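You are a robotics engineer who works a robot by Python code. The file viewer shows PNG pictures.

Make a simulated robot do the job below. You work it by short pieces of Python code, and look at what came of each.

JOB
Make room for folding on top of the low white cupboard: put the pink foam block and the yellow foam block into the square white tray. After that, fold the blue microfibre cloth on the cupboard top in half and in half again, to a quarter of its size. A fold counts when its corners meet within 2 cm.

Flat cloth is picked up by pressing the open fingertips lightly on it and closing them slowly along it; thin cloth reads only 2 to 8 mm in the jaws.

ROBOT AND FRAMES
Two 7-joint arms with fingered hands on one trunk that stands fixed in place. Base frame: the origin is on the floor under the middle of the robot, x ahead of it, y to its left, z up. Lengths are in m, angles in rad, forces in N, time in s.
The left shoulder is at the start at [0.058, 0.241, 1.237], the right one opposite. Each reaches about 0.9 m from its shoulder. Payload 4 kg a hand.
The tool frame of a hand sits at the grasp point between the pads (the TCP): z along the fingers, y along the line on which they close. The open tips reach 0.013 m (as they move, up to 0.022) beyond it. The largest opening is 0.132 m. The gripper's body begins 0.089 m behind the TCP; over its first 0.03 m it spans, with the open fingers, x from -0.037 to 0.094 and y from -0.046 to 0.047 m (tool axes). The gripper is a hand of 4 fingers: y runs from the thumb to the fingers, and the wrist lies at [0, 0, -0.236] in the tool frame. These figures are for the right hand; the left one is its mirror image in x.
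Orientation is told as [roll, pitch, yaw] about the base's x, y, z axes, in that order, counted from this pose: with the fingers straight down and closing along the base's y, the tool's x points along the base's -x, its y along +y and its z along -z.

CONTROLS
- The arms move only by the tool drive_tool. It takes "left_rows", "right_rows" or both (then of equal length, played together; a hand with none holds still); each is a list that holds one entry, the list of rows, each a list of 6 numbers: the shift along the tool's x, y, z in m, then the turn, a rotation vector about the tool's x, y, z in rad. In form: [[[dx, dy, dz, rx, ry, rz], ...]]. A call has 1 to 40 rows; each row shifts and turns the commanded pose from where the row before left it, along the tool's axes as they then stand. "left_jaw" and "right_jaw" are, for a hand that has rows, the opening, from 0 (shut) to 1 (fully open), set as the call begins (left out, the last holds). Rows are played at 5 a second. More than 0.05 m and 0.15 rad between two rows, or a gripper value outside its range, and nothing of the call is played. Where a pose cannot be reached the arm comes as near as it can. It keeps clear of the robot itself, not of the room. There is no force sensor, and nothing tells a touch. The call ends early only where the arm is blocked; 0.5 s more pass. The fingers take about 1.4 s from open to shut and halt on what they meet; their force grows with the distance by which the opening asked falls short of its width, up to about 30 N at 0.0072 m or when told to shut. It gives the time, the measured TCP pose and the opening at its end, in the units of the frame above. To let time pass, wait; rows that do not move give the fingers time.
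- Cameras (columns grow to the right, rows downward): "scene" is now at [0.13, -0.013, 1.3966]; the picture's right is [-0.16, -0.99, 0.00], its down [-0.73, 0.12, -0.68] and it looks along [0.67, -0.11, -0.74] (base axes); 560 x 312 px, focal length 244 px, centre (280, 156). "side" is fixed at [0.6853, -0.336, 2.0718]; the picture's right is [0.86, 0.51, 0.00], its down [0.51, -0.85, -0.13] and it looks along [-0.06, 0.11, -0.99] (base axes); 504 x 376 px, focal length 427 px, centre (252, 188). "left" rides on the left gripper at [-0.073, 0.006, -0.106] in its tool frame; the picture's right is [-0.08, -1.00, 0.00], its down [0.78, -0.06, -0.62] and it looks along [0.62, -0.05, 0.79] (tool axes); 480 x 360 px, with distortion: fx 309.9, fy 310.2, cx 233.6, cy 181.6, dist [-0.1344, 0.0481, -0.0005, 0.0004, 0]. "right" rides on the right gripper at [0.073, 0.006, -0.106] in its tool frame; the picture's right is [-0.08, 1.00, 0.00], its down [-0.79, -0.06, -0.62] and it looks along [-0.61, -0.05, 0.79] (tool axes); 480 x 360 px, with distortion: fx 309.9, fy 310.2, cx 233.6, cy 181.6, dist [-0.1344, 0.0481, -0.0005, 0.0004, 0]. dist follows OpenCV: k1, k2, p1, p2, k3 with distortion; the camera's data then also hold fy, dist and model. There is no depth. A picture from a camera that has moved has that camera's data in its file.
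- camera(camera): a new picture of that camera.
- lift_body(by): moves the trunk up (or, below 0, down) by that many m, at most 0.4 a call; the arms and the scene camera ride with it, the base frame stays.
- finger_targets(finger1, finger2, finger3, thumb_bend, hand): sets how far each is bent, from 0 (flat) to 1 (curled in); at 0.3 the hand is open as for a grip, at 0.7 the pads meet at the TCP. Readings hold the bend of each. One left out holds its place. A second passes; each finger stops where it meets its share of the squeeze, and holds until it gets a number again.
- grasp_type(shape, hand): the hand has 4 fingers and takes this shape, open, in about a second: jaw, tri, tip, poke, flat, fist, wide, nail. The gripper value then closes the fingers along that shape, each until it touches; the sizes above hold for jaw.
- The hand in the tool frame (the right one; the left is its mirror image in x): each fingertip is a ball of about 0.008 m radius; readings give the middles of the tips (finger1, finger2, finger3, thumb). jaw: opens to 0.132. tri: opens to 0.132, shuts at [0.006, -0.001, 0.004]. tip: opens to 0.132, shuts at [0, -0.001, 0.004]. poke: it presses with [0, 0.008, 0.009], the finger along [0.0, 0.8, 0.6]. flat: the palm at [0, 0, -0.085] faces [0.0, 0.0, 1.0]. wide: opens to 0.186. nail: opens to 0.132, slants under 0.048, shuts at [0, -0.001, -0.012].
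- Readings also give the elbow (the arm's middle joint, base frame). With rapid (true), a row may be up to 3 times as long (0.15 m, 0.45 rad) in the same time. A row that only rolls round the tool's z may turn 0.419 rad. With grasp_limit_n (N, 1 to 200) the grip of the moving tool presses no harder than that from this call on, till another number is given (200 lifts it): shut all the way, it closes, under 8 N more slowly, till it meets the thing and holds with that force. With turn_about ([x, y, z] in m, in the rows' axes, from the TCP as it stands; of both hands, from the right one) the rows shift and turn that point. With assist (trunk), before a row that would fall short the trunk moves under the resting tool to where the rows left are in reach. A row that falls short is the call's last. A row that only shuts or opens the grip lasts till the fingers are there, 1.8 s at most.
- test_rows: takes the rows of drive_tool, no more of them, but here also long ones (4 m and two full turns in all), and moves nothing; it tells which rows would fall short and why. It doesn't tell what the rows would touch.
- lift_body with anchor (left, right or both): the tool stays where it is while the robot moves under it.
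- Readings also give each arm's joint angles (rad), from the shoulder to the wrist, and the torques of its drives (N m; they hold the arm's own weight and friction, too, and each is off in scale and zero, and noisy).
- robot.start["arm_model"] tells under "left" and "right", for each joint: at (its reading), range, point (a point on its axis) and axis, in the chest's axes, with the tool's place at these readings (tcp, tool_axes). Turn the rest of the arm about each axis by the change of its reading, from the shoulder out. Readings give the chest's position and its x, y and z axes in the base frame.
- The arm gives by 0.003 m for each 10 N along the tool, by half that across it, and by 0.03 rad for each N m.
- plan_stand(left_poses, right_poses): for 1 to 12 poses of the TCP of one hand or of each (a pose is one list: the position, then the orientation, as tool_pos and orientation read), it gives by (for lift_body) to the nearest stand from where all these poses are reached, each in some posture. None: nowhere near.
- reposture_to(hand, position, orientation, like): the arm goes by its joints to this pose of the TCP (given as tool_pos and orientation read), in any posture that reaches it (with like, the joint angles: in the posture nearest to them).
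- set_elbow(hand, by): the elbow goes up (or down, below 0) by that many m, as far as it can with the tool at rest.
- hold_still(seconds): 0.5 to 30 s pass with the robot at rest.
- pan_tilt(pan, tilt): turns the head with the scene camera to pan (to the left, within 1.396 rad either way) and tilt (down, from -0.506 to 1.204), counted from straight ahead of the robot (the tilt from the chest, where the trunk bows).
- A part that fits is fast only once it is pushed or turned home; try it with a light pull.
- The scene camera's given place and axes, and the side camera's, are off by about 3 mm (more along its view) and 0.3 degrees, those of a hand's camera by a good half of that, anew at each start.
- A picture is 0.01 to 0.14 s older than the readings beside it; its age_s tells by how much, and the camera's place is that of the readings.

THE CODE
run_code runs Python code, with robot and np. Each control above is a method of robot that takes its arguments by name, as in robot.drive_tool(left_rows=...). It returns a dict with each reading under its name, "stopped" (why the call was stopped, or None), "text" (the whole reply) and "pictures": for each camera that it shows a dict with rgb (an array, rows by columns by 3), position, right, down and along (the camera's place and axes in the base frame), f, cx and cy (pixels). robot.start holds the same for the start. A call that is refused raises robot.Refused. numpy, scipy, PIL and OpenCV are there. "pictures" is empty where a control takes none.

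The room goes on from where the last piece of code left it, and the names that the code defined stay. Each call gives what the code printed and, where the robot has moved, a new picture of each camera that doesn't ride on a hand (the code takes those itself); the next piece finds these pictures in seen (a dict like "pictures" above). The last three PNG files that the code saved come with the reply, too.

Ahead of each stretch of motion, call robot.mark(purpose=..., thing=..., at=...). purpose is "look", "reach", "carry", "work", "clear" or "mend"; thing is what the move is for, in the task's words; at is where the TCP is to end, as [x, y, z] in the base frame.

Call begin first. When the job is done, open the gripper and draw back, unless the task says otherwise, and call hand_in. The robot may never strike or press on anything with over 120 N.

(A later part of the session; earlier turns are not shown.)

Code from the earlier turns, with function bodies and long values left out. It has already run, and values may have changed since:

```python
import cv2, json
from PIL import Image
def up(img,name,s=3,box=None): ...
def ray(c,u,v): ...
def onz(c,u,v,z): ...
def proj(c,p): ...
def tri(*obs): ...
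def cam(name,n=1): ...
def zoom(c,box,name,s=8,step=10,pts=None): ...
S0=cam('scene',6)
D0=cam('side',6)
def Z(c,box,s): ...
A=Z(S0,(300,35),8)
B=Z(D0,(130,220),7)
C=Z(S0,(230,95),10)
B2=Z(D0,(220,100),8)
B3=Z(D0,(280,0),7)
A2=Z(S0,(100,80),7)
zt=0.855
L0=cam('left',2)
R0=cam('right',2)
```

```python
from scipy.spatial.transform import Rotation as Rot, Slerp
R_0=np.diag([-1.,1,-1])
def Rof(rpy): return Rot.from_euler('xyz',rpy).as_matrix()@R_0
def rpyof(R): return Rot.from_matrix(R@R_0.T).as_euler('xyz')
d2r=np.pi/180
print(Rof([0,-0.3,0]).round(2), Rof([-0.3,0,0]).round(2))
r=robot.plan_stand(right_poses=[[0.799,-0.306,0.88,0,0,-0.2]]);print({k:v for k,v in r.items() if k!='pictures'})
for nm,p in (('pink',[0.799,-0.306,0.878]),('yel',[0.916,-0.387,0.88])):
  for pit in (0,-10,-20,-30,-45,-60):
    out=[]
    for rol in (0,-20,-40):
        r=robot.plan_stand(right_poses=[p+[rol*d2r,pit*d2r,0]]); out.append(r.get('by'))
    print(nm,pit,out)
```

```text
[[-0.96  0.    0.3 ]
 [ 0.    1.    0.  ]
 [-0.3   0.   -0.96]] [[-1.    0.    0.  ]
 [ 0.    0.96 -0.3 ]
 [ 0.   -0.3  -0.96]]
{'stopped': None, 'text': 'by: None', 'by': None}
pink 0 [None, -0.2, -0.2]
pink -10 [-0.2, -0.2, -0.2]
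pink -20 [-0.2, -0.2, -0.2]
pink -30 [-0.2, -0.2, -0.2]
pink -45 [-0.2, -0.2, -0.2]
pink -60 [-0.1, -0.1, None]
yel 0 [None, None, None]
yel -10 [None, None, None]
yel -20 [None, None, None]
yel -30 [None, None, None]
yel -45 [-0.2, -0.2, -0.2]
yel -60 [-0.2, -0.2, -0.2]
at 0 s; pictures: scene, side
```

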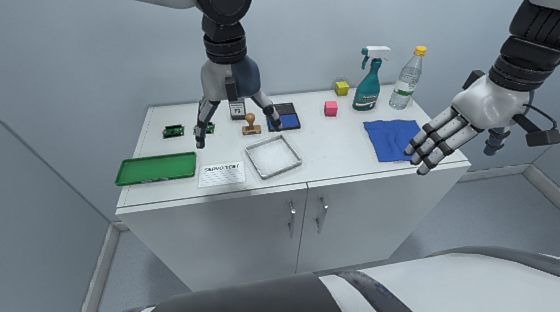

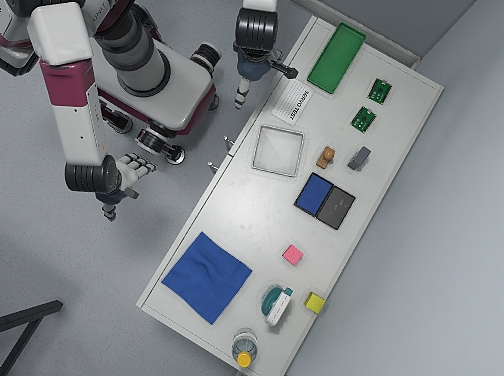

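```python
def pose_from_wrist(w,rpy): 
    R=Rof(rpy); return list((np.array(w)+0.236*R[:,2]).round(4))+list(rpy)
for y,z in ((-0.24,1.0),(-0.24,1.06),(-0.24,1.12),(-0.3,1.03)):
    out=[]
    for x in (0.72,0.74,0.76,0.78,0.79,0.80,0.81,0.82,0.83,0.84):
        out.append((x,robot.plan_stand(right_poses=[[float(a) for a in pose_from_wrist([x,y,z],[-0.4,-0.7,0])]])['by']))
    print(y,z,out)
# spray outline on the plane x=0.815 in the scene picture
def onx(c,u,v,x):
    o,d=ray(c,u,v); return o+d*(x-o[0])/d[0]
for p in [(418,570),(435,490),(460,420),(500,365),(555,305),(565,230),(495,270),(500,225),(525,170),(490,135),(535,90),(727,120),(720,200),(655,215),(625,310),(640,420),(625,500),(600,585)]:
    print(p,onx(*A(*p),0.815).round(3))
print('front base',onz(*A(510,607),0.856).round(3))
zoom(R0,(170,270,330,360),'a.png',8)
```

```text
-0.24 1.0 [(0.72, -0.2), (0.74, -0.2), (0.76, -0.2), (0.78, -0.2), (0.79, -0.2), (0.8, -0.2), (0.81, None), (0.82, None), (0.83, None), (0.84, None)]
-0.24 1.06 [(0.72, -0.2), (0.74, -0.2), (0.76, -0.2), (0.78, -0.2), (0.79, -0.2), (0.8, -0.2), (0.81, None), (0.82, None), (0.83, None), (0.84, None)]
-0.24 1.12 [(0.72, -0.2), (0.74, -0.2), (0.76, -0.2), (0.78, -0.2), (0.79, -0.2), (0.8, -0.2), (0.81, None), (0.82, None), (0.83, None), (0.84, None)]
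-0.3 1.03 [(0.72, -0.2), (0.74, -0.2), (0.76, -0.2), (0.78, -0.2), (0.79, -0.2), (0.8, -0.2), (0.81, None), (0.82, None), (0.83, None), (0.84, None)]
(418, 570) [ 0.815 -0.394  0.864]
(435, 490) [ 0.815 -0.393  0.907]
(460, 420) [ 0.815 -0.396  0.942]
(500, 365) [ 0.815 -0.407  0.967]
(555, 305) [ 0.815 -0.424  0.992]
(565, 230) [ 0.815 -0.419  1.025]
(495, 270) [ 0.815 -0.394  1.01 ]
(500, 225) [ 0.815 -0.391  1.029]
(525, 170) [ 0.815 -0.395  1.051]
(490, 135) [ 0.815 -0.377  1.066]
(535, 90) [ 0.815 -0.391  1.082]
(727, 120) [ 0.815 -0.474  1.065]
(720, 200) [ 0.815 -0.482  1.032]
(655, 215) [ 0.815 -0.456  1.028]
(625, 310) [ 0.815 -0.456  0.987]
(640, 420) [ 0.815 -0.48   0.933]
(625, 500) [ 0.815 -0.486  0.892]
(600, 585) [ 0.815 -0.489  0.845]
front base [ 0.792 -0.432  0.856]
at 0 s; pictures: scene, side, a.png
```

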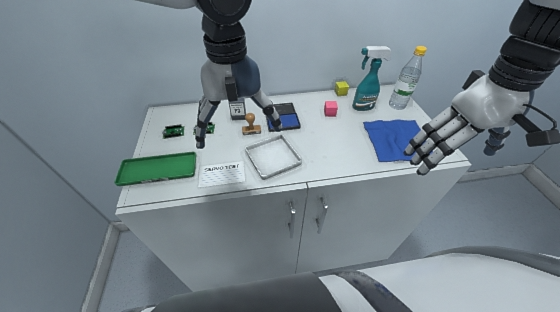

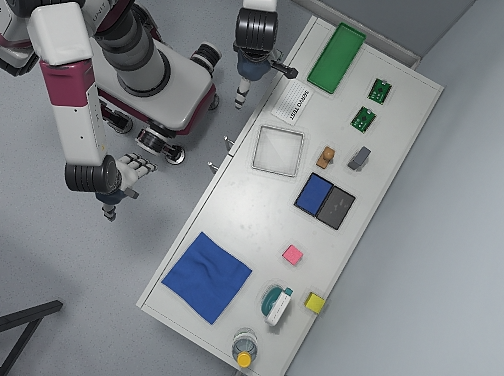

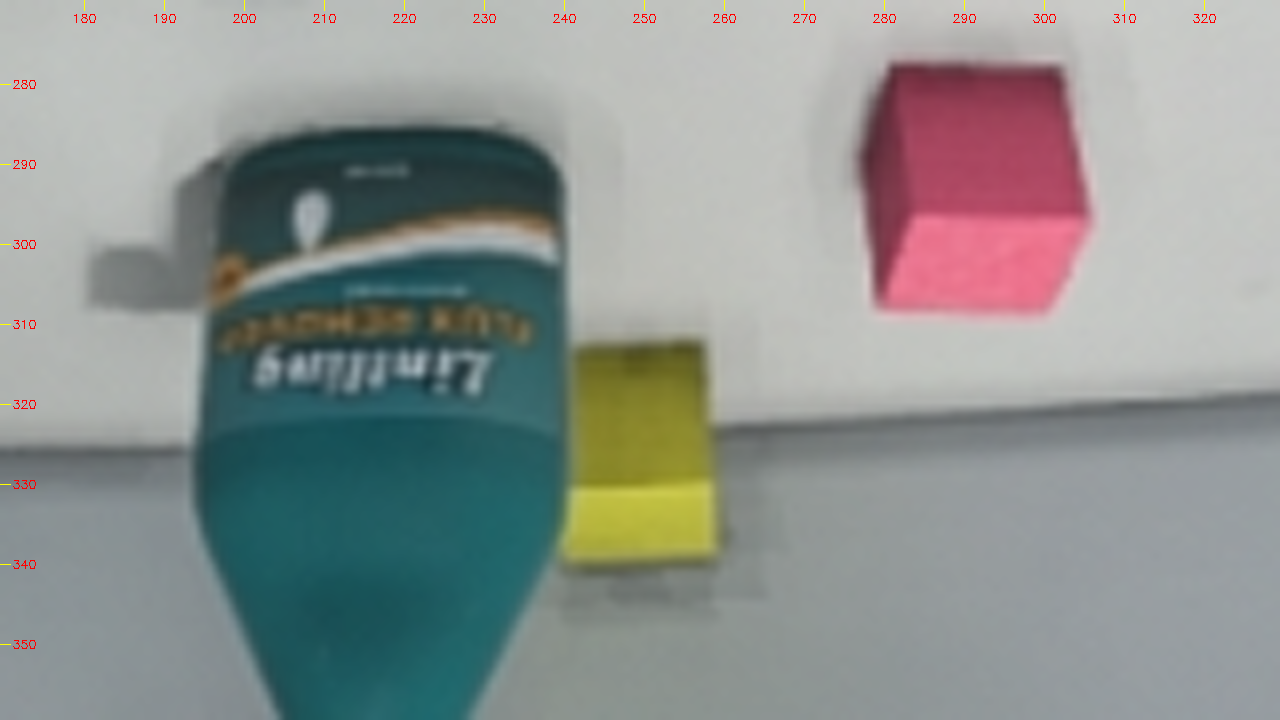

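```python
zoom(S0,(185,0,300,160),'a.png',8)
zoom(S0,(395,0,560,185),'b.png',7)
zoom(D0,(225,0,310,120),'c.png',10)
```

```text
at 0 s; pictures: a.png, b.png, c.png
```

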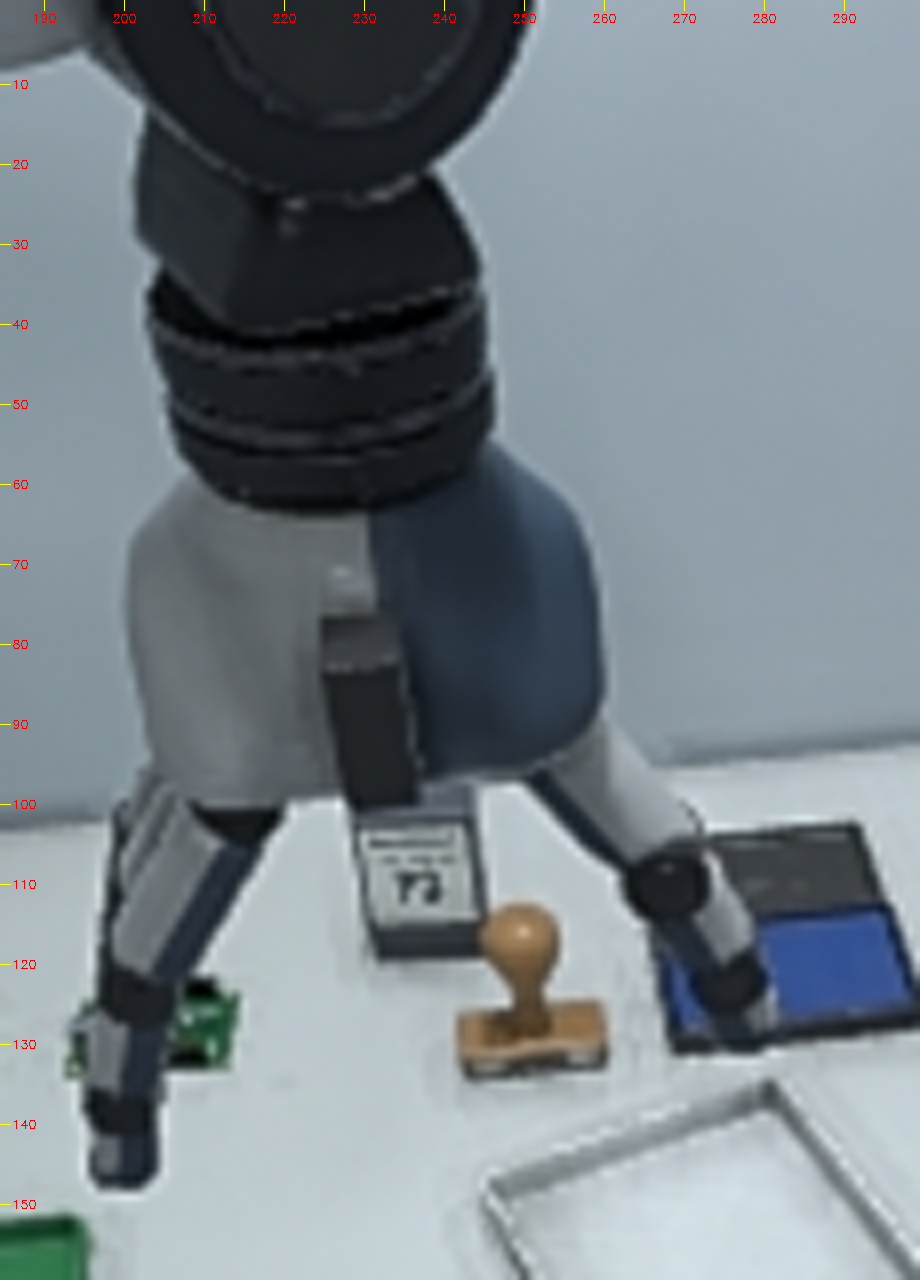

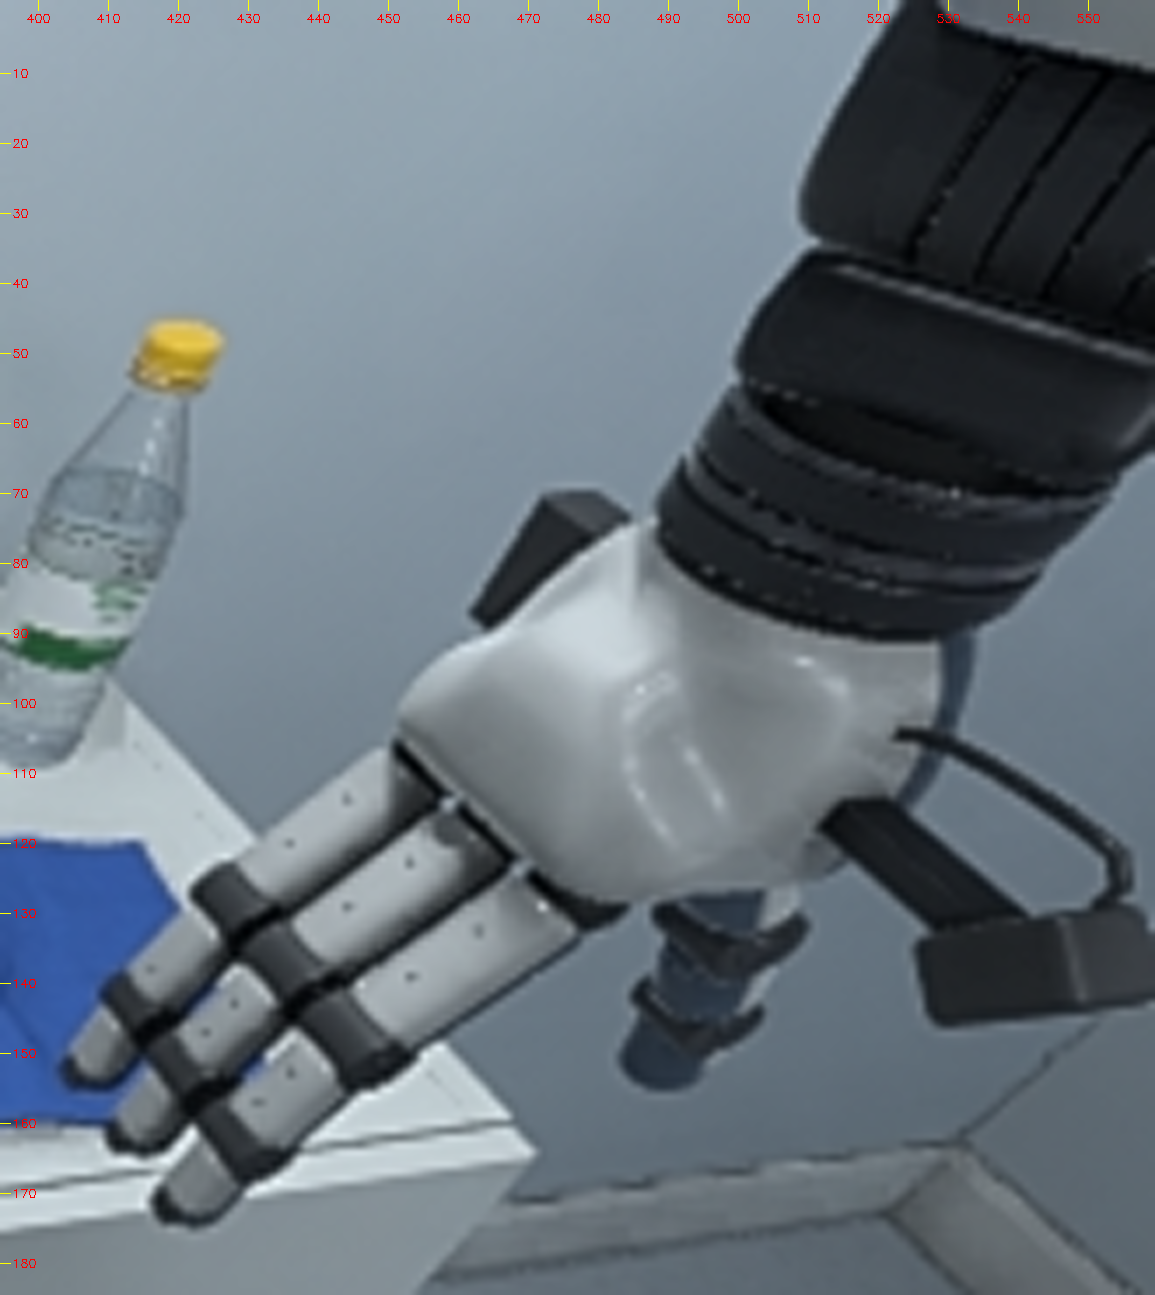

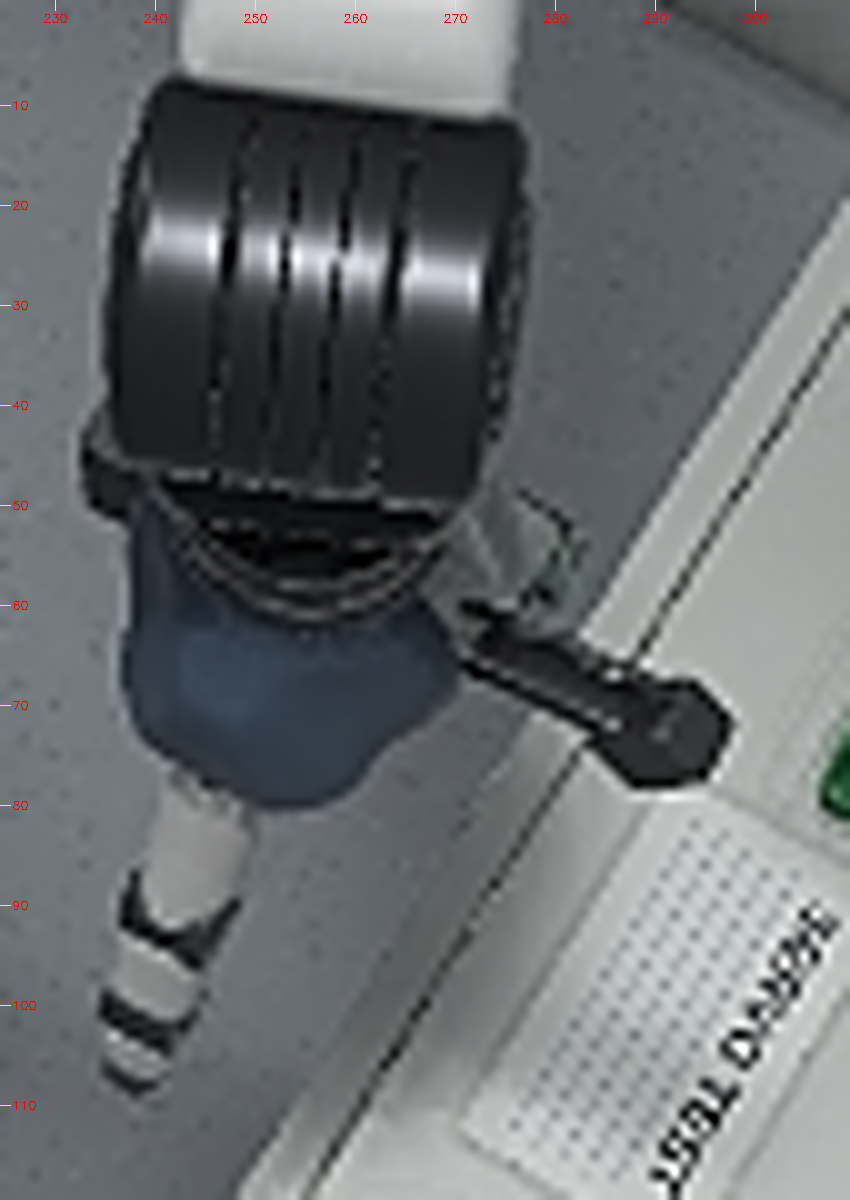

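```python
A3=Z(S0,(185,0),8)
pL=np.array(robot.start['left_tool_pos']);RL=Rof(robot.start['left_orientation'])
for nm,p,dx in (('f mcp',(235,805),-0.026),('f pip',(140,995),-0.026),('f dip',(120,1112),-0.025),('f tip',(122,1155),-0.023),('t base',(555,725),0),('t pip',(668,880),-0.005),('t dip',(728,985),-0.005),('t tip',(745,1022),0),('palm l',(125,600),0),('palm r',(604,660),0),('palm r2',(575,520),0),('wr l',(165,400),0),('wr r',(495,400),0),('bar top',(360,620),-0.045),('bar bot',(385,805),-0.04)):
    print(nm,(RL.T@(onx(*A3(*p),pL[0]+dx)-pL)).round(3))
```

```text
f mcp [ 0.026  0.029 -0.09 ]
f pip [ 0.026  0.057 -0.045]
f dip [ 0.025  0.07  -0.012]
f tip [0.023 0.073 0.003]
t base [-0.    -0.037 -0.085]
t pip [ 0.005 -0.059 -0.046]
t dip [ 0.005 -0.073 -0.013]
t tip [ 0.    -0.077  0.003]
palm l [-0.     0.044 -0.122]
palm r [-0.    -0.048 -0.1  ]
palm r2 [-0.    -0.044 -0.131]
wr l [-0.     0.028 -0.159]
wr r [-0.    -0.031 -0.155]
bar top [ 0.045 -0.003 -0.138]
bar bot [ 0.04  -0.001 -0.096]
at 0 s; pictures: none, as the robot has not moved
```

```python
from scipy.optimize import differential_evolution
def chain(b,thumb=False):
    a1=(33-(b-0.3)/0.4*29)*d2r; dl=(11+(b-0.3)/0.4*15)*d2r
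    p=np.array([0.031+(0.002 if thumb else 0),-0.087]);out=[p]
    for L,a in ((0.049,a1),(0.034,a1-dl),(0.018,a1-2*dl)):
        p=p+L*np.array([np.sin(a),np.cos(a)]);out.append(p)
    out=np.array(out)
    if thumb: out[:,0]*=-1
    return out
def finger_spheres(b,x0,x1,thumb=False):
    c=chain(b,thumb);S=[]
    for i,(n,r) in enumerate(((4,0.0105),(3,0.0095),(2,0.0088))):
        for t in np.arange(n)/n:
            q=c[i]*(1-t)+c[i+1]*t; S.append([x0+(x1-x0)*(q[1]+0.087)/0.095,q[0],q[1],r])
    S.append([x1,c[3][0],c[3][1],0.008]);return np.array(S)
BODY=[]
for x in (-0.022,0,0.022):
    for y in (-0.029,0,0.029):
        for z in (-0.102,-0.122): BODY.append([x,y,z,0.018])
for z in (-0.15,-0.17,-0.19): BODY.append([0,0,z,0.036])
BODY+=[[0,0,-0.236,0.052],[-0.04,0,-0.13,0.01],[-0.038,0,-0.105,0.009],[0.05,0.006,-0.115,0.012],[0.078,0.006,-0.112,0.019]]
BODY=np.array(BODY)
def hand(bf,bt=None):
    bt=bf if bt is None else bt
    return np.vstack([finger_spheres(bf,0.025,0.023),finger_spheres(bf,0,0),finger_spheres(bf,-0.025,-0.023),finger_spheres(bt,0,0,True),BODY])
# spray bottle as surface points
SP=[]
for z in np.arange(0.856,1.045,0.006):
    a=np.interp(z,[0.856,0.94,0.967,0.992,1.045],[0.046,0.045,0.034,0.018,0.02]);b=np.interp(z,[0.856,0.94,0.992,1.045],[0.026,0.026,0.016,0.019])
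    for t in np.linspace(0,2*np.pi,28,endpoint=False): SP.append([0.816+b*np.cos(t),-0.438+a*np.sin(t),z])
for y in np.arange(-0.48,-0.376,0.006):
    for x in (0.802,0.816,0.83):
        for z in (1.048,1.062,1.078): SP.append([x,y,z])
for z in np.arange(1.0,1.05,0.005):
    for x in (0.81,0.822): SP.append([x,-0.388,z])
SP=np.array(SP)
from scipy.spatial import cKDTree
SPT=cKDTree(SP)
ZT=0.856;XW=0.945
def clear(p,R,H):
    W=H[:,:3]@R.T+p;r=H[:,3]
    return (XW-W[:,0]-r).min(),(W[:,2]-r-ZT).min(),(SPT.query(W)[0]-r).min()
Yc=np.array([0.9155,-0.3865,0.876]);RY=Rot.from_euler('z',-1.3*d2r).as_matrix()
def boxd(W,c,Rb,h=0.02):
    q=(W-c)@Rb;cl=np.clip(q,-h,h);return np.linalg.norm(q-cl,axis=1),cl,q
BS=np.arange(0.4,0.72,0.005)
FS=[np.array([finger_spheres(b,*a) for b in BS]) for a in ((0.025,0.023),(0,0),(-0.025,-0.023),(0,0,True))]
def contacts(p,R,c=Yc,Rb=RY):
    out=[]
    for F in FS:
        W=F[:,:,:3].reshape(-1,3)@R.T+p;d,cl,q=boxd(W,c,Rb);g=(d-F[:,:,3].ravel()).reshape(len(BS),-1)
        hit=np.where(g.min(1)<0)[0]
        if len(hit)==0: out.append(None);continue
        i=hit[0];j=i*g.shape[1]+g[i].argmin();n=q[j]-cl[j];n/=np.linalg.norm(n)+1e-9
        out.append((BS[i],cl[j],n))
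    return out
def score(v,flip,verbose=False):
    R=Rot.from_euler('xyz',np.array(v[:3])*d2r).as_matrix()@R_0
    if flip: R=R@np.diag([-1.,-1,1])
    p=Yc+np.array(v[3:6]);c=contacts(p,R)
    if c[1] is None or c[3] is None: return 100
    bo=min(k[0] for k in c if k is not None)-0.045
    bf=min(k[0] for k in c[:3] if k is not None); bt=c[3][0]
    cl=np.min([clear(p,R,hand(bf-0.045,bt-0.045)),clear(p,R,hand(bf,bt))],axis=0)
    wr=(p-0.236*R[:,2])
    L=c[1][1]-c[3][1];L/=np.linalg.norm(L)
    ang=max(np.degrees(np.arccos(np.clip(L@c[1][2],-1,1))),np.degrees(np.arccos(np.clip(-L@c[3][2],-1,1))))
    edge=min(0.02-abs(c[k][1][a]) for k in (1,3) for a in (0,2))
    if verbose: print('rpy',np.round(v[:3],1),'p',p.round(4),'clear wall,top,spray',cl.round(4),'wrist',wr.round(3),'ang',round(ang,1),'edge',round(edge,4),'\n   ',[None if k is None else (round(k[0],2),k[1].round(3)) for k in c])
    pen=1000*(max(0,0.005-cl[0])*2+max(0,0.004-cl[1])*2+max(0,0.012-cl[2])*2+max(0,wr[0]-0.80)*2+max(0,0.006-edge)*2)+50*max(0,abs(bf-bt)-0.02)
    return ang+pen
for flip in (0,1):
    r=differential_evolution(score,[(-45,10),(-85,-20),(-50,20),(-0.025,0.01),(-0.015,0.015),(-0.01,0.025)],args=(flip,),maxiter=40,popsize=12,seed=1,polish=False)
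    print(flip,r.fun);score(r.x,flip,True)
```

```text
0 32.937447570900886
rpy [-16.1 -29.9  -4.9] p [ 0.8959 -0.3718  0.8979] clear wall,top,spray [0.0113 0.0084 0.012 ] wrist [ 0.789 -0.297  1.095] ang 15.9 edge 0.0 
    [None, (np.float64(0.65), array([-0.013,  0.02 ,  0.011])), (np.float64(0.64), array([0.007, 0.02 , 0.02 ])), (np.float64(0.52), array([-0.02, -0.02,  0.02]))]
1 21.27862510004884
rpy [-11.5 -34.1  -4.2] p [ 0.9151 -0.3718  0.8853] clear wall,top,spray [0.005  0.0067 0.0119] wrist [ 0.789 -0.315  1.077] ang 13.3 edge 0.0125 
    [(np.float64(0.51), array([ 0.017, -0.02 ,  0.02 ])), (np.float64(0.5), array([-0.002, -0.02 ,  0.007])), (np.float64(0.5), array([-0.02 , -0.02 , -0.005])), (np.float64(0.67), array([0.005, 0.02 , 0.001]))]
at 0 s; pictures: none, as the robot has not moved
```

```python
BS=np.arange(0.35,0.80,0.005)
FS=[np.array([finger_spheres(b,*a) for b in BS]) for a in ((0.025,0.023),(0,0),(-0.025,-0.023),(0,0,True))]
def score(v,flip,bmax=0.72,verbose=False):
    R=Rot.from_euler('xyz',np.array(v[:3])*d2r).as_matrix()@R_0
    if flip: R=R@np.diag([-1.,-1,1])
    p=Yc+np.array(v[3:6]);c=contacts(p,R)
    if c[1] is None or c[3] is None: return 1000
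    bf=min(k[0] for k in c[:3] if k is not None); bt=c[3][0]
    cl=np.min([clear(p,R,hand(bf-0.055,bt-0.055)),clear(p,R,hand(bf,bt))],axis=0)
    wr=(p-0.236*R[:,2])
    L=c[1][1]-c[3][1];L/=np.linalg.norm(L)
    ang=max(np.degrees(np.arccos(np.clip(L@c[1][2],-1,1))),np.degrees(np.arccos(np.clip(-L@c[3][2],-1,1))))
    edge=min(0.02-abs(c[k][1][a]) for k in (1,3) for a in (0,2))
    if verbose: print('rpy',np.round(v[:3],1),'p',p.round(4),'clear wall,top,spray',cl.round(4),'wrist',wr.round(3),'ang',round(ang,1),'edge',round(edge,4),'\n   ',[None if k is None else (round(float(k[0]),2),k[1].round(3)) for k in c])
    m=min(cl[0]/0.007,cl[1]/0.006,cl[2]/0.015,edge/0.009)
    return -10*m+0.5*max(0,ang-15)+2000*max(0,wr[0]-0.797)+200*max(0,max(c[1][0],bt)-bmax)
for flip,bm in ((0,0.72),(0,0.62),(1,0.72),(1,0.62)):
    r=differential_evolution(score,[(-35,5),(-65,-20),(-30,15),(-0.02,0.01),(-0.005,0.03),(-0.005,0.02)],args=(flip,bm),maxiter=50,popsize=12,seed=2,polish=False)
    print(flip,bm,r.fun);score(r.x,flip,bm,True)
```

```text
0 0.72 -6.011013041362009
rpy [-13.2 -30.6  -2.9] p [ 0.9031 -0.3678  0.8906] clear wall,top,spray [0.0066 0.0037 0.0091] wrist [ 0.789 -0.308  1.089] ang 13.6 edge 0.0054 
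    [None, (0.68, array([-0.008,  0.02 ,  0.007])), (0.68, array([0.012, 0.02 , 0.019])), (0.49, array([-0.014, -0.02 ,  0.015]))]
0 0.62 -1.653528268226336
rpy [-13.6 -31.8  -5.8] p [ 0.9024 -0.3759  0.8936] clear wall,top,spray [0.0031 0.0026 0.0064] wrist [ 0.788 -0.308  1.089] ang 20.2 edge 0.0038 
    [(0.65, array([-0.02 ,  0.02 , -0.004])), (0.62, array([-0.005,  0.02 ,  0.006])), (0.61, array([0.015, 0.02 , 0.018])), (0.54, array([-0.015, -0.02 ,  0.016]))]
1 0.72 -8.132458317519035
rpy [-10.5 -34.6  -6.6] p [ 0.916  -0.3725  0.8861] clear wall,top,spray [0.0058 0.007  0.0122] wrist [ 0.79  -0.314  1.077] ang 14.9 edge 0.0124 
    [(0.52, array([ 0.017, -0.02 ,  0.02 ])), (0.51, array([-0.002, -0.02 ,  0.008])), (0.49, array([-0.02 , -0.02 , -0.005])), (0.67, array([0.007, 0.02 , 0.002]))]
1 0.62 -4.971886443392294
rpy [-12.3 -34.5  -7.8] p [ 0.9164 -0.3782  0.884 ] clear wall,top,spray [0.0055 0.005  0.0118] wrist [ 0.794 -0.311  1.074] ang 20.8 edge 0.0093 
    [(0.55, array([ 0.017, -0.02 ,  0.018])), (0.54, array([-0.002, -0.02 ,  0.006])), (0.53, array([-0.02 , -0.02 , -0.007])), (0.62, array([ 0.011,  0.02 , -0.003]))]
at 0 s; pictures: none, as the robot has not moved
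```

```python
from scipy.interpolate import CubicSpline, PchipInterpolator
from scipy.spatial.transform import RotationSpline
FLIP=np.diag([-1.,-1,1])
def RF(r,p,y): return Rof(np.array([r,p,y])*d2r)@FLIP
def RN(r,p,y): return Rof(np.array([r,p,y])*d2r)
ST=dict(robot.start)
def cur(h): return np.array(ST[h+'_tool_pos']),Rof(ST[h+'_orientation'])
def path(start,wps,v=0.03,w=0.12,n=None,ease=True):
    P=np.array([start[0]]+[a[0] for a in wps],float);Rs=Rot.from_matrix([start[1]]+[a[1] for a in wps])
    seg=[max(np.linalg.norm(P[i+1]-P[i])/v,(Rs[i].inv()*Rs[i+1]).magnitude()/w,1e-3) for i in range(len(P)-1)]
    s=np.r_[0,np.cumsum(seg)]
    fp=PchipInterpolator(s,P); fr=Slerp(s,Rs)
    if n is None: n=int(np.ceil(s[-1]))+(2 if ease else 0)
    wt=np.ones(n)
    if ease and n>=5: wt[[0,-1]]=0.35; wt[[1,-2]]=0.75
    t=np.clip(np.cumsum(wt)/wt.sum()*s[-1],0,s[-1])
    return [(fp(a),fr(a).as_matrix()) for a in t]
def rows(start,poses):
    p,R=start;out=[]
    for q,Q in poses:
        out.append([float(a) for a in np.r_[R.T@(q-p),Rot.from_matrix(R.T@Q).as_rotvec()]]);p,R=q,Q
    return out
def mx(rw): 
    a=np.array(rw);return len(a),np.linalg.norm(a[:,:3],axis=1).max().round(3),np.linalg.norm(a[:,3:],axis=1).max().round(3)
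def upd(r,show=('right',)):
    ST.update({k:v for k,v in r.items() if k!='pictures'})
    print('t',r.get('time'),'stopped',r.get('stopped'))
    for h in show:
        print(h,ST[h+'_tool_pos'],np.round(np.array(ST[h+'_orientation'])/d2r,1),'gap',ST[h+'_finger_gap'],'bend',ST[h+'_bend'],'\n  q',ST[h+'_joint angles'],'elbow',ST[h+'_elbow'],'\n  tq',ST[h+'_joint torques'])
    return r
AM=robot.start['arm_model']
def fk(h,q):
    m=AM[h];R=np.eye(3);t=np.zeros(3);pts=[]
    for i in range(7):
        a=np.array(m['axis'][i]);a/=np.linalg.norm(a);c=np.array(m['point'][i]);pts.append(R@c+t)
        Q=Rot.from_rotvec(a*(q[i]-m['at'][i])).as_matrix()
        t=R@(c-Q@c)+t;R=R@Q
    return R@np.array(m['tcp'])+t,R@np.array(m['tool_axes']).T,np.array(pts)
print(fk('right',AM['right']['at'])[1].round(3))
for p in [B3(300,20),B3(985,410),B3(85,5),B3(915,475)]: print(onz(*p,0.0).round(3),onz(*p,0.08).round(3))
sR=cur('right');sL=cur('left')
for sg in (1,-1):
    Rp=RF(0,-35,-10)
    wp=[(np.array([0.50,-0.35,1.14]),RN(0,-17,0)@Rot.from_euler('z',-sg*90*d2r).as_matrix()),(np.array([0.66,-0.29,1.20]),Rp)]
    rw=rows(sR,path(sR,wp,w=0.135));print(mx(rw))
    print(sg,robot.test_rows(right_rows=[rw])['text'])
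```

```text
[[-1.     0.001  0.031]
 [ 0.001  1.    -0.   ]
 [-0.031 -0.    -1.   ]]
[0.372 0.908 0.   ] [0.384 0.86  0.08 ]
[0.948 0.9   0.   ] [0.938 0.852 0.08 ]
[0.229 0.837 0.   ] [0.247 0.792 0.08 ]
[0.928 0.83  0.   ] [0.918 0.785 0.08 ]
(25, np.float64(0.018), np.float64(0.131))
1 every row is in reach
right fingertips at the last pose, as now bent (base frame): [[0.669, -0.365, 1.209], [0.651, -0.362, 1.196], [0.632, -0.359, 1.183], [0.676, -0.215, 1.197]]
(27, np.float64(0.015), np.float64(0.133))
-1 right hand would fall short: row 20, 21, 22, 23, 24, 25, 26, 27 (row 20: the arm would meet the robot's body; short by 0.007 m and 0.07 rad; another posture of the arm reaches the last pose; with assist the robot looks for a place from which the rows are in reach)
right fingertips at the last pose, as now bent (base frame): [[0.669, -0.365, 1.209], [0.651, -0.362, 1.196], [0.632, -0.358, 1.183], [0.676, -0.215, 1.196]]
at 0 s; pictures: scene, side
```

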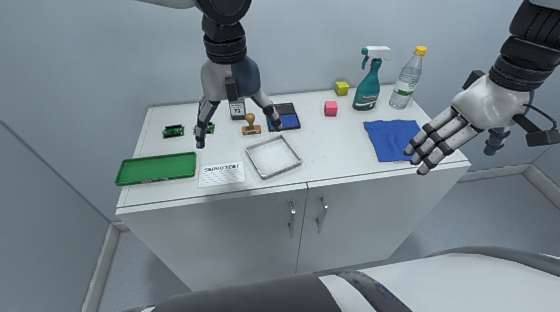

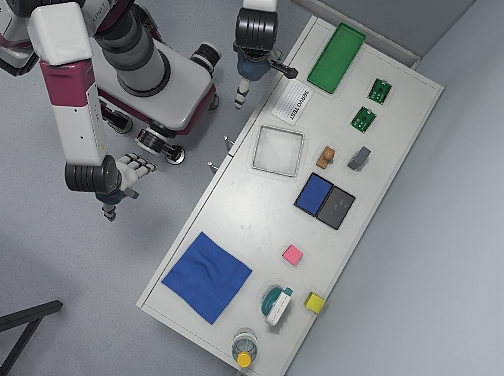

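```python
def ik(h,p,R,q,cp,cR,it=60,wq=None):
    q=np.array(q,float);rg=np.array(AM[h]['range']);pt=cR.T@(p-cp);Rt=cR.T@R
    def err(q):
        a,Rm,_=fk(h,q);return np.r_[pt-a,0.3*Rot.from_matrix(Rt@Rm.T).as_rotvec()]
    for i in range(it):
        e=err(q)
        if np.linalg.norm(e)<1e-4:break
        J=np.array([(e-err(q+1e-4*np.eye(7)[j]))/1e-4 for j in range(7)]).T
        dq=J.T@np.linalg.solve(J@J.T+1e-4*np.eye(6),e);q=np.clip(q+dq*min(1,0.2/np.abs(dq).max()),rg[:,0],rg[:,1])
    return q,np.linalg.norm(err(q))
def chest(): return np.array(ST['chest position']),np.array(ST['chest axes']).T
cp,cR=chest();q=ST['right_joint angles']
wp=[(np.array([0.50,-0.35,1.14]),RN(0,-17,0)@Rot.from_euler('z',-90*d2r).as_matrix()),(np.array([0.66,-0.29,1.20]),RF(0,-35,-10))]
for p,R in path(sR,wp): q,e=ik('right',p,R,q,cp,cR)
print(q.round(2),e,(cR@fk('right',q)[2][3]+cp).round(3))
for t in np.linspace(0,1,8):
    cp2=cp+t*np.array([0.095,0,-0.2]);cR2=Rot.from_euler('y',0.03+t*0.25).as_matrix()
    q,e=ik('right',p-[0,0,0.2*t],R,q,cp2,cR2)
print(q.round(2),e,(cR2@fk('right',q)[2][3]+cp2).round(3))
s=(p-[0,0,0.2],R)
for nm,g in (('pink',(np.array([0.799,-0.306,0.885]),RF(0,-30,-11))),('tray',(np.array([0.64,-0.065,0.89]),RF(0,-20,19))),('yel',(np.array([0.916,-0.3725,0.886]),RF(-10.5,-34.6,-6.6))),('tray',(np.array([0.59,-0.08,0.89]),RF(0,-30,19)))):
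    for p,R in path(s,[g]): q,e=ik('right',p,R,q,cp2,cR2)
    s=g;print(nm,q.round(2),round(e,4),(cR2@fk('right',q)[2][3]+cp2).round(3))
```

```text
[ 2.69 -0.11 -0.19  1.64 -2.86  0.44 -1.67] 8.918312586152907e-05 [ 0.243 -0.209  1.526]
[ 2.97 -0.4  -0.45  2.01 -2.01  0.59 -2.4 ] 0.07473795454053234 [ 0.318 -0.119  1.309]
pink [ 2.53 -0.32 -0.56  1.45 -2.1   0.6  -2.15] 0.0 [ 0.426 -0.148  1.22 ]
tray [ 2.97 -0.39  0.14  1.86 -2.53  0.5  -2.06] 0.0125 [ 0.318 -0.108  1.304]
yel [ 2.19 -0.07 -0.6   0.67 -2.65  0.73 -1.65] 0.0 [ 0.485 -0.235  1.122]
tray [ 2.97 -0.15  0.33  2.21 -2.79  0.06 -1.88] 0.0756 [ 0.326 -0.179  1.323]
at 0 s; pictures: none, as the robot has not moved
```

```python
def interpR(a,b,t): return a
sR=cur('right');sL=cur('left')
n=26
ts=np.cumsum(np.r_[0.35,0.75,np.ones(n-4),0.75,0.35]);ts/=ts[-1]
pR=np.array([0.745,-0.295,0.985])
poses=[]
for t in ts:
    R=Rot.from_euler('xyz',[0,-30*t*d2r,-11*t*d2r]).as_matrix()@R_0@Rot.from_euler('z',-np.pi*t).as_matrix()
    p=sR[0]+(pR-sR[0])*np.array([t,t,t*t]);poses.append((p,R))
rwR=rows(sR,poses)
pl=path(sL,[(np.array([0.38,0.27,1.08]),RN(0,0,0))],n=16);pl+=[pl[-1]]*(n-16)
rwL=rows(sL,pl)
print(mx(rwR),mx(rwL))
tx=robot.test_rows(right_rows=[rwR],left_rows=[rwL])['text'];print(tx)
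print(min(clear(p,R,hand(0.3))[2] for p,R in poses))
if 'fall short' not in tx:
    robot.mark(purpose='reach',thing='pink foam block',at=list(map(float,pR)))
    r=upd(robot.drive_tool(right_rows=[rwR],left_rows=[rwL],right_jaw=0.55),('right','left'))
    print(r['chest position'],r['trunk travel left (down, up)'],r['right_fingertips'])
    R1=cam('right',2);up(R1['rgb'],'a.png',3)
```

```text
(26, np.float64(0.017), np.float64(0.125)) (26, np.float64(0.02), np.float64(0.0))
every row is in reach
left fingertips at the last pose, as now bent (base frame): [[0.403, 0.344, 1.076], [0.38, 0.344, 1.076], [0.357, 0.344, 1.076], [0.38, 0.194, 1.077]]
right fingertips at the last pose, as now bent (base frame): [[0.753, -0.37, 0.992], [0.734, -0.366, 0.981], [0.714, -0.363, 0.969], [0.761, -0.22, 0.982]]
0.05253251142337234
t 5.7 stopped None
right [0.7454, -0.2925, 0.9844] [-1.000e-01  2.990e+01  1.689e+02] gap 0.0718 bend [0.48, 0.48, 0.48, 0.48] 
  q [2.07, -0.164, -0.342, 1.23, -2.463, 0.391, -1.869] elbow [0.374, -0.1976, 1.365] 
  tq [19.6, 1.84, -4.37, -5.4, 0.14, -0.63, -0.15]
left [0.3796, 0.2707, 1.0811] [-0.1 -0.1  0. ] gap 0.1316 bend [0.3, 0.3, 0.3, 0.3] 
  q [2.491, 1.037, 0.819, 2.279, 1.922, 1.354, -0.531] elbow [0.1953, 0.5263, 1.3723] 
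  tq [9.55, -10.26, 4.72, -2.98, -0.16, -0.11, 0.14]
[0.0377, -0.0002, 1.2383] [-0.249, 0.102] [[0.0226, 0.0445, 0.0056], [-0.0001, 0.0438, 0.0052], [-0.0235, 0.044, 0.0048], [0.0002, -0.0454, 0.0041]]
at 6 s; pictures: scene, side, a.png
```

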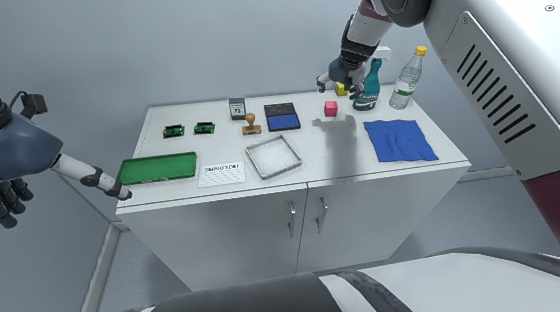

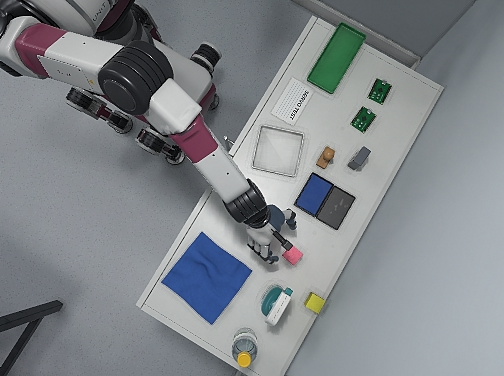

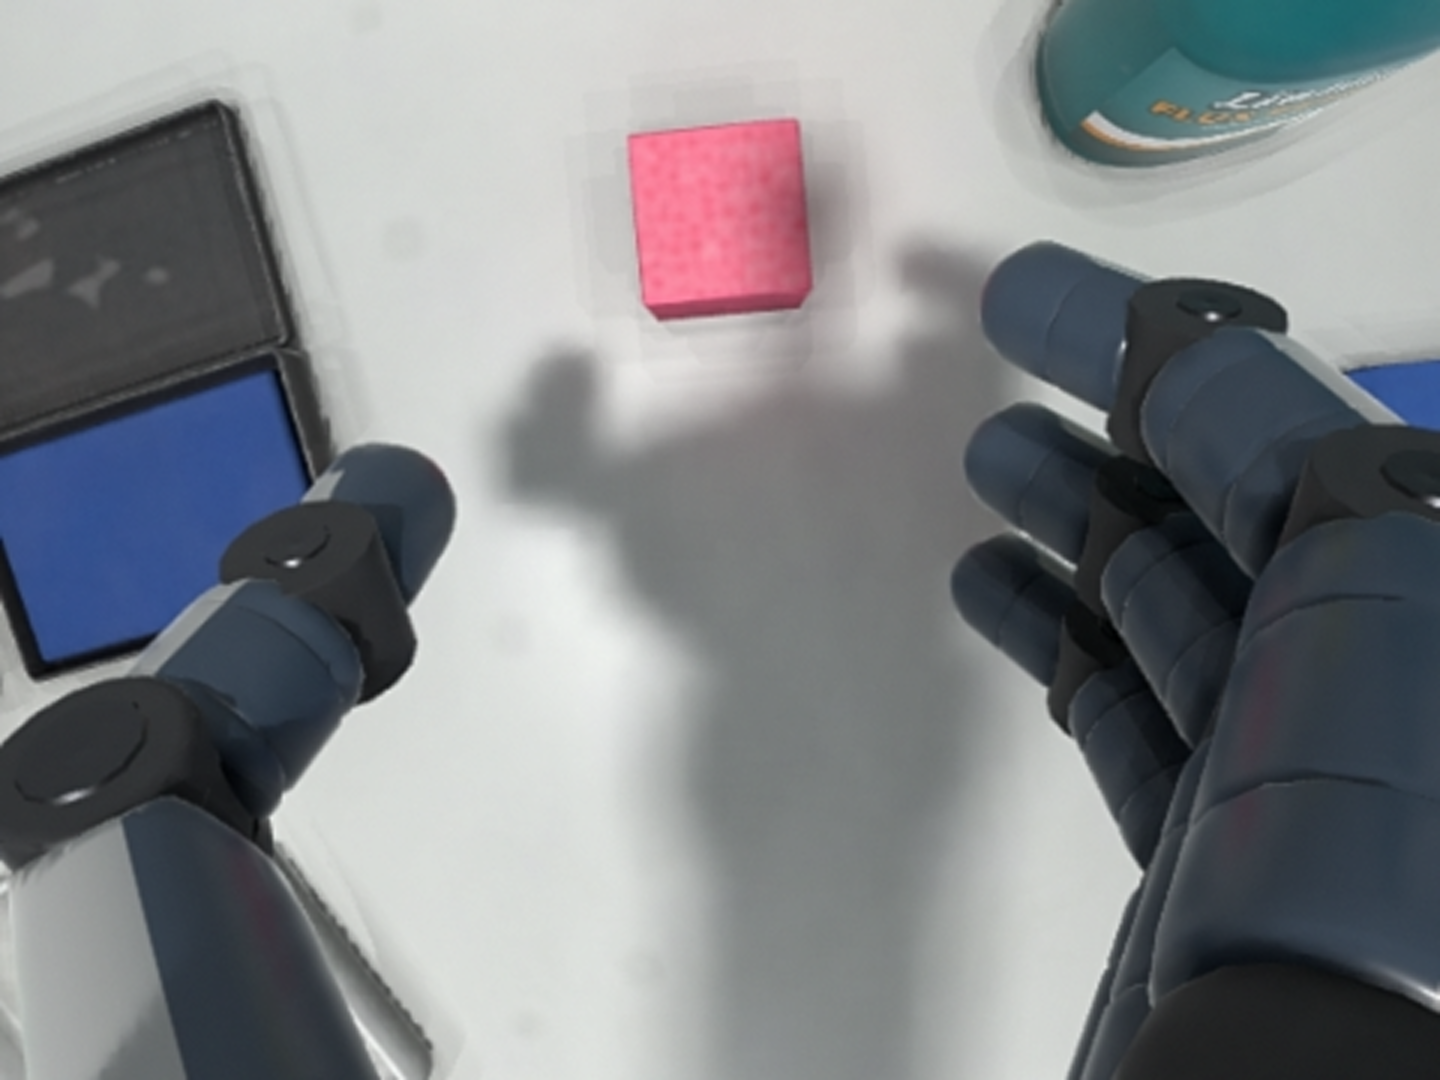

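```python
H=lambda c,s:(lambda x,y:(c,x/s-0.5,y/s-0.5))
E=H(R1,3);E0=Z(R0,(170-.5,270-.5),8)
print('NL',tri(E(644,304),A(203,584),B(1133,172),E0(1091,213)),tri(E(644,304),E0(1091,213)))
print('NR',tri(E(812,291),A(303,582),B(1068,247),E0(912,214)),tri(E(812,291),E0(912,214)))
print('FR',tri(E(800,119),A(292,527),B(1147,320),E0(877,310)),tri(E(800,119),E0(877,310)))
print('FL',tri(E(628,135),A(201,529),B(1214,242),E0(1051,316)),tri(E(628,135),E0(1051,316)))
print('bottom NL',tri(E(659,321),E0(1063,64)),'NR',tri(E(802,308),E0(888,63)))
for z in (0.894,0.896,0.898):
    q=np.array([onz(*E(*p),z) for p in ((644,304),(812,291),(800,119),(628,135))]);print(z,q.mean(0).round(4),np.linalg.norm(q-np.roll(q,1,0),axis=1).round(4))
print('spray base',[onz(*E(*p),0.86).round(3) for p in ((1065,0),(1037,60),(1060,135),(1140,166),(1250,145))])
print('yel from R0',[onz(*E0(*p),0.896).round(4) for p in ((712,483),(572,488),(718,555),(562,562))],[onz(*E0(*p),0.856).round(4) for p in ((705,341),(574,345),(1280,392),(720,425),(0,450))])
# knuckles in tool frame
p,R=cur('right')
def ontoolx(c,u,v,x):
    o,d=ray(c,u,v);o=R.T@(o-p);d=R.T@d;return (o+d*(x-o[0])/d[0]).round(4)
print('thumb dip',ontoolx(*E(295,548),0.009),'pip',ontoolx(*E(85,755),0.010),'f1 dip',ontoolx(*E(1212,303),0.032),'pip',ontoolx(*E(1430,475),0.034))
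print('tips',[ (proj(R1,p+R@np.array(t))+.5)*3 for t in ST['right_fingertips']])
S1=cam('scene',4);zoom(S1,(350,105,480,180),'a.png',10)
```

```text
NL (array([ 0.7842, -0.2833,  0.8916]), [0.0018, 0.0035, 0.0029, 0.0004]) (array([ 0.7848, -0.2839,  0.8916]), [0.001, 0.001])
NR (array([ 0.7761, -0.3225,  0.8944]), [0.0016, 0.0012, 0.0017, 0.0005]) (array([ 0.7772, -0.3227,  0.894 ]), [0.0008, 0.0008])
FR (array([ 0.8154, -0.3301,  0.8946]), [0.0007, 0.0007, 0.0017, 0.0015]) (array([ 0.8157, -0.3296,  0.8946]), [0.0011, 0.0011])
FL (array([ 0.8228, -0.2908,  0.8937]), [0.0009, 0.001, 0.0017, 0.0016]) (array([ 0.8229, -0.2905,  0.8944]), [0.0011, 0.0011])
bottom NL (array([ 0.7844, -0.284 ,  0.8538]), [0.0011, 0.0011]) NR (array([ 0.7775, -0.3233,  0.8555]), [0.0005, 0.0005])
0.894 [ 0.8003 -0.3077  0.894 ] [0.0391 0.0391 0.0394 0.0398]
0.896 [ 0.7999 -0.3077  0.896 ] [0.0387 0.0388 0.0391 0.0394]
0.898 [ 0.7995 -0.3076  0.898 ] [0.0384 0.0384 0.0387 0.0391]
spray base [array([ 0.839, -0.412,  0.86 ]), array([ 0.825, -0.401,  0.86 ]), array([ 0.805, -0.402,  0.86 ]), array([ 0.792, -0.421,  0.86 ]), array([ 0.79 , -0.452,  0.86 ])]
yel from R0 [array([ 0.8921, -0.3671,  0.896 ]), array([ 0.8917, -0.4012,  0.896 ]), array([ 0.9325, -0.3665,  0.896 ]), array([ 0.933 , -0.4064,  0.896 ])] [array([ 0.8959, -0.3667,  0.856 ]), array([ 0.895 , -0.4002,  0.856 ]), array([ 0.9415, -0.2135,  0.856 ]), array([ 0.9416, -0.3639,  0.856 ]), array([ 0.9437, -0.561 ,  0.856 ])]
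thumb dip [ 0.009  -0.0495 -0.0197] pip [ 0.01   -0.0596 -0.0527] f1 dip [ 0.032   0.0565 -0.0174] pip [ 0.034   0.0571 -0.0532]
tips [array([1029.04987132,  302.69509152]), array([1005.4514306 ,  451.68629189]), array([989.64608236, 577.77045904]), array([395.7914229 , 493.64709233])]
at 6 s; pictures: a.png
```

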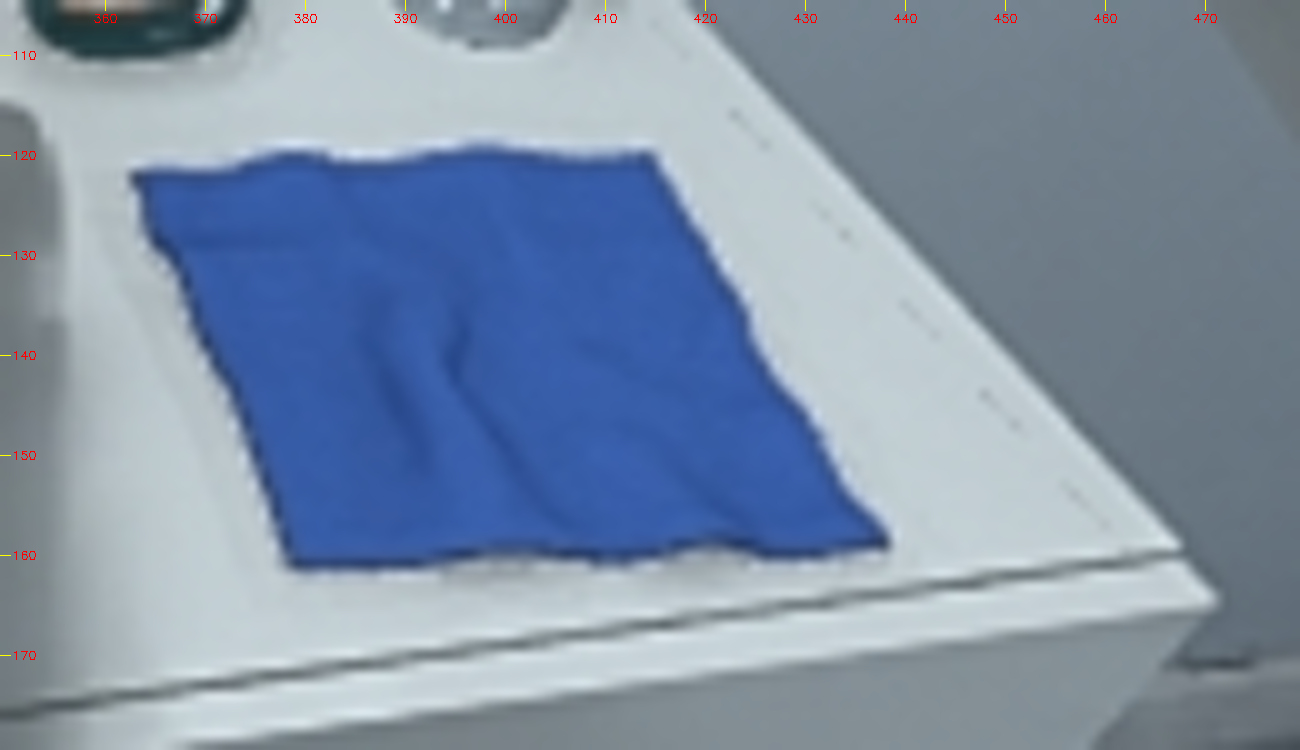

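```python
robot.mark(purpose='reach',thing='pink foam block',at=[0.745,-0.293,0.984])
r=upd(robot.lift_body(by=-0.22,anchor='right'),('right','left'))
print(r['text'][:300]);print(r['chest position'],r['chest axes'],r['trunk travel left (down, up)'])
cp,cR=chest();print('shoulder',cR@fk('right',ST['right_joint angles'])[2][1]+cp)
```

```text
t 8.6 stopped None
right [0.7455, -0.2919, 0.9866] [ -0.2  30.  168.8] gap 0.0718 bend [0.48, 0.48, 0.48, 0.48] 
  q [2.85, -0.234, -0.339, 1.602, -2.47, 0.51, -1.937] elbow [0.3608, -0.1699, 1.3343] 
  tq [15.22, 1.66, -4.55, -5.69, 0.2, -0.62, -0.06]
left [0.3826, 0.27, 0.9261] [0.1 1.4 0.1] gap 0.1316 bend [0.3, 0.3, 0.3, 0.3] 
  q [2.803, 1.208, 0.941, 2.51, 1.932, 1.484, -0.382] elbow [0.2433, 0.5559, 1.184] 
  tq [6.93, -10.37, 4.08, -3.27, -0.13, -0.11, 0.26]
time: 8.6
left_tool_pos: [0.3826, 0.27, 0.9261]
left_orientation: [0.001, 0.025, 0.001]
left_finger_gap: 0.1316
left_shape: jaw
left_bend: [0.3, 0.3, 0.3, 0.3]
left_fingertips: [[-0.0235, 0.0737, 0.0054], [0.0, 0.0743, 0.0049], [0.0233, 0.0743, 0.0041], [0.0004, -0.076, 0.0046]]
left_joint angles: [
[0.1201, 0.0006, 1.0915] [[0.9386, 0.0, -0.345], [0.0, 1.0, 0.0], [0.345, 0.0, 0.9386]] [-0.101, 0.25]
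shoulder [ 0.138872 -0.2406    1.0846  ]
at 9 s; pictures: scene, side
```

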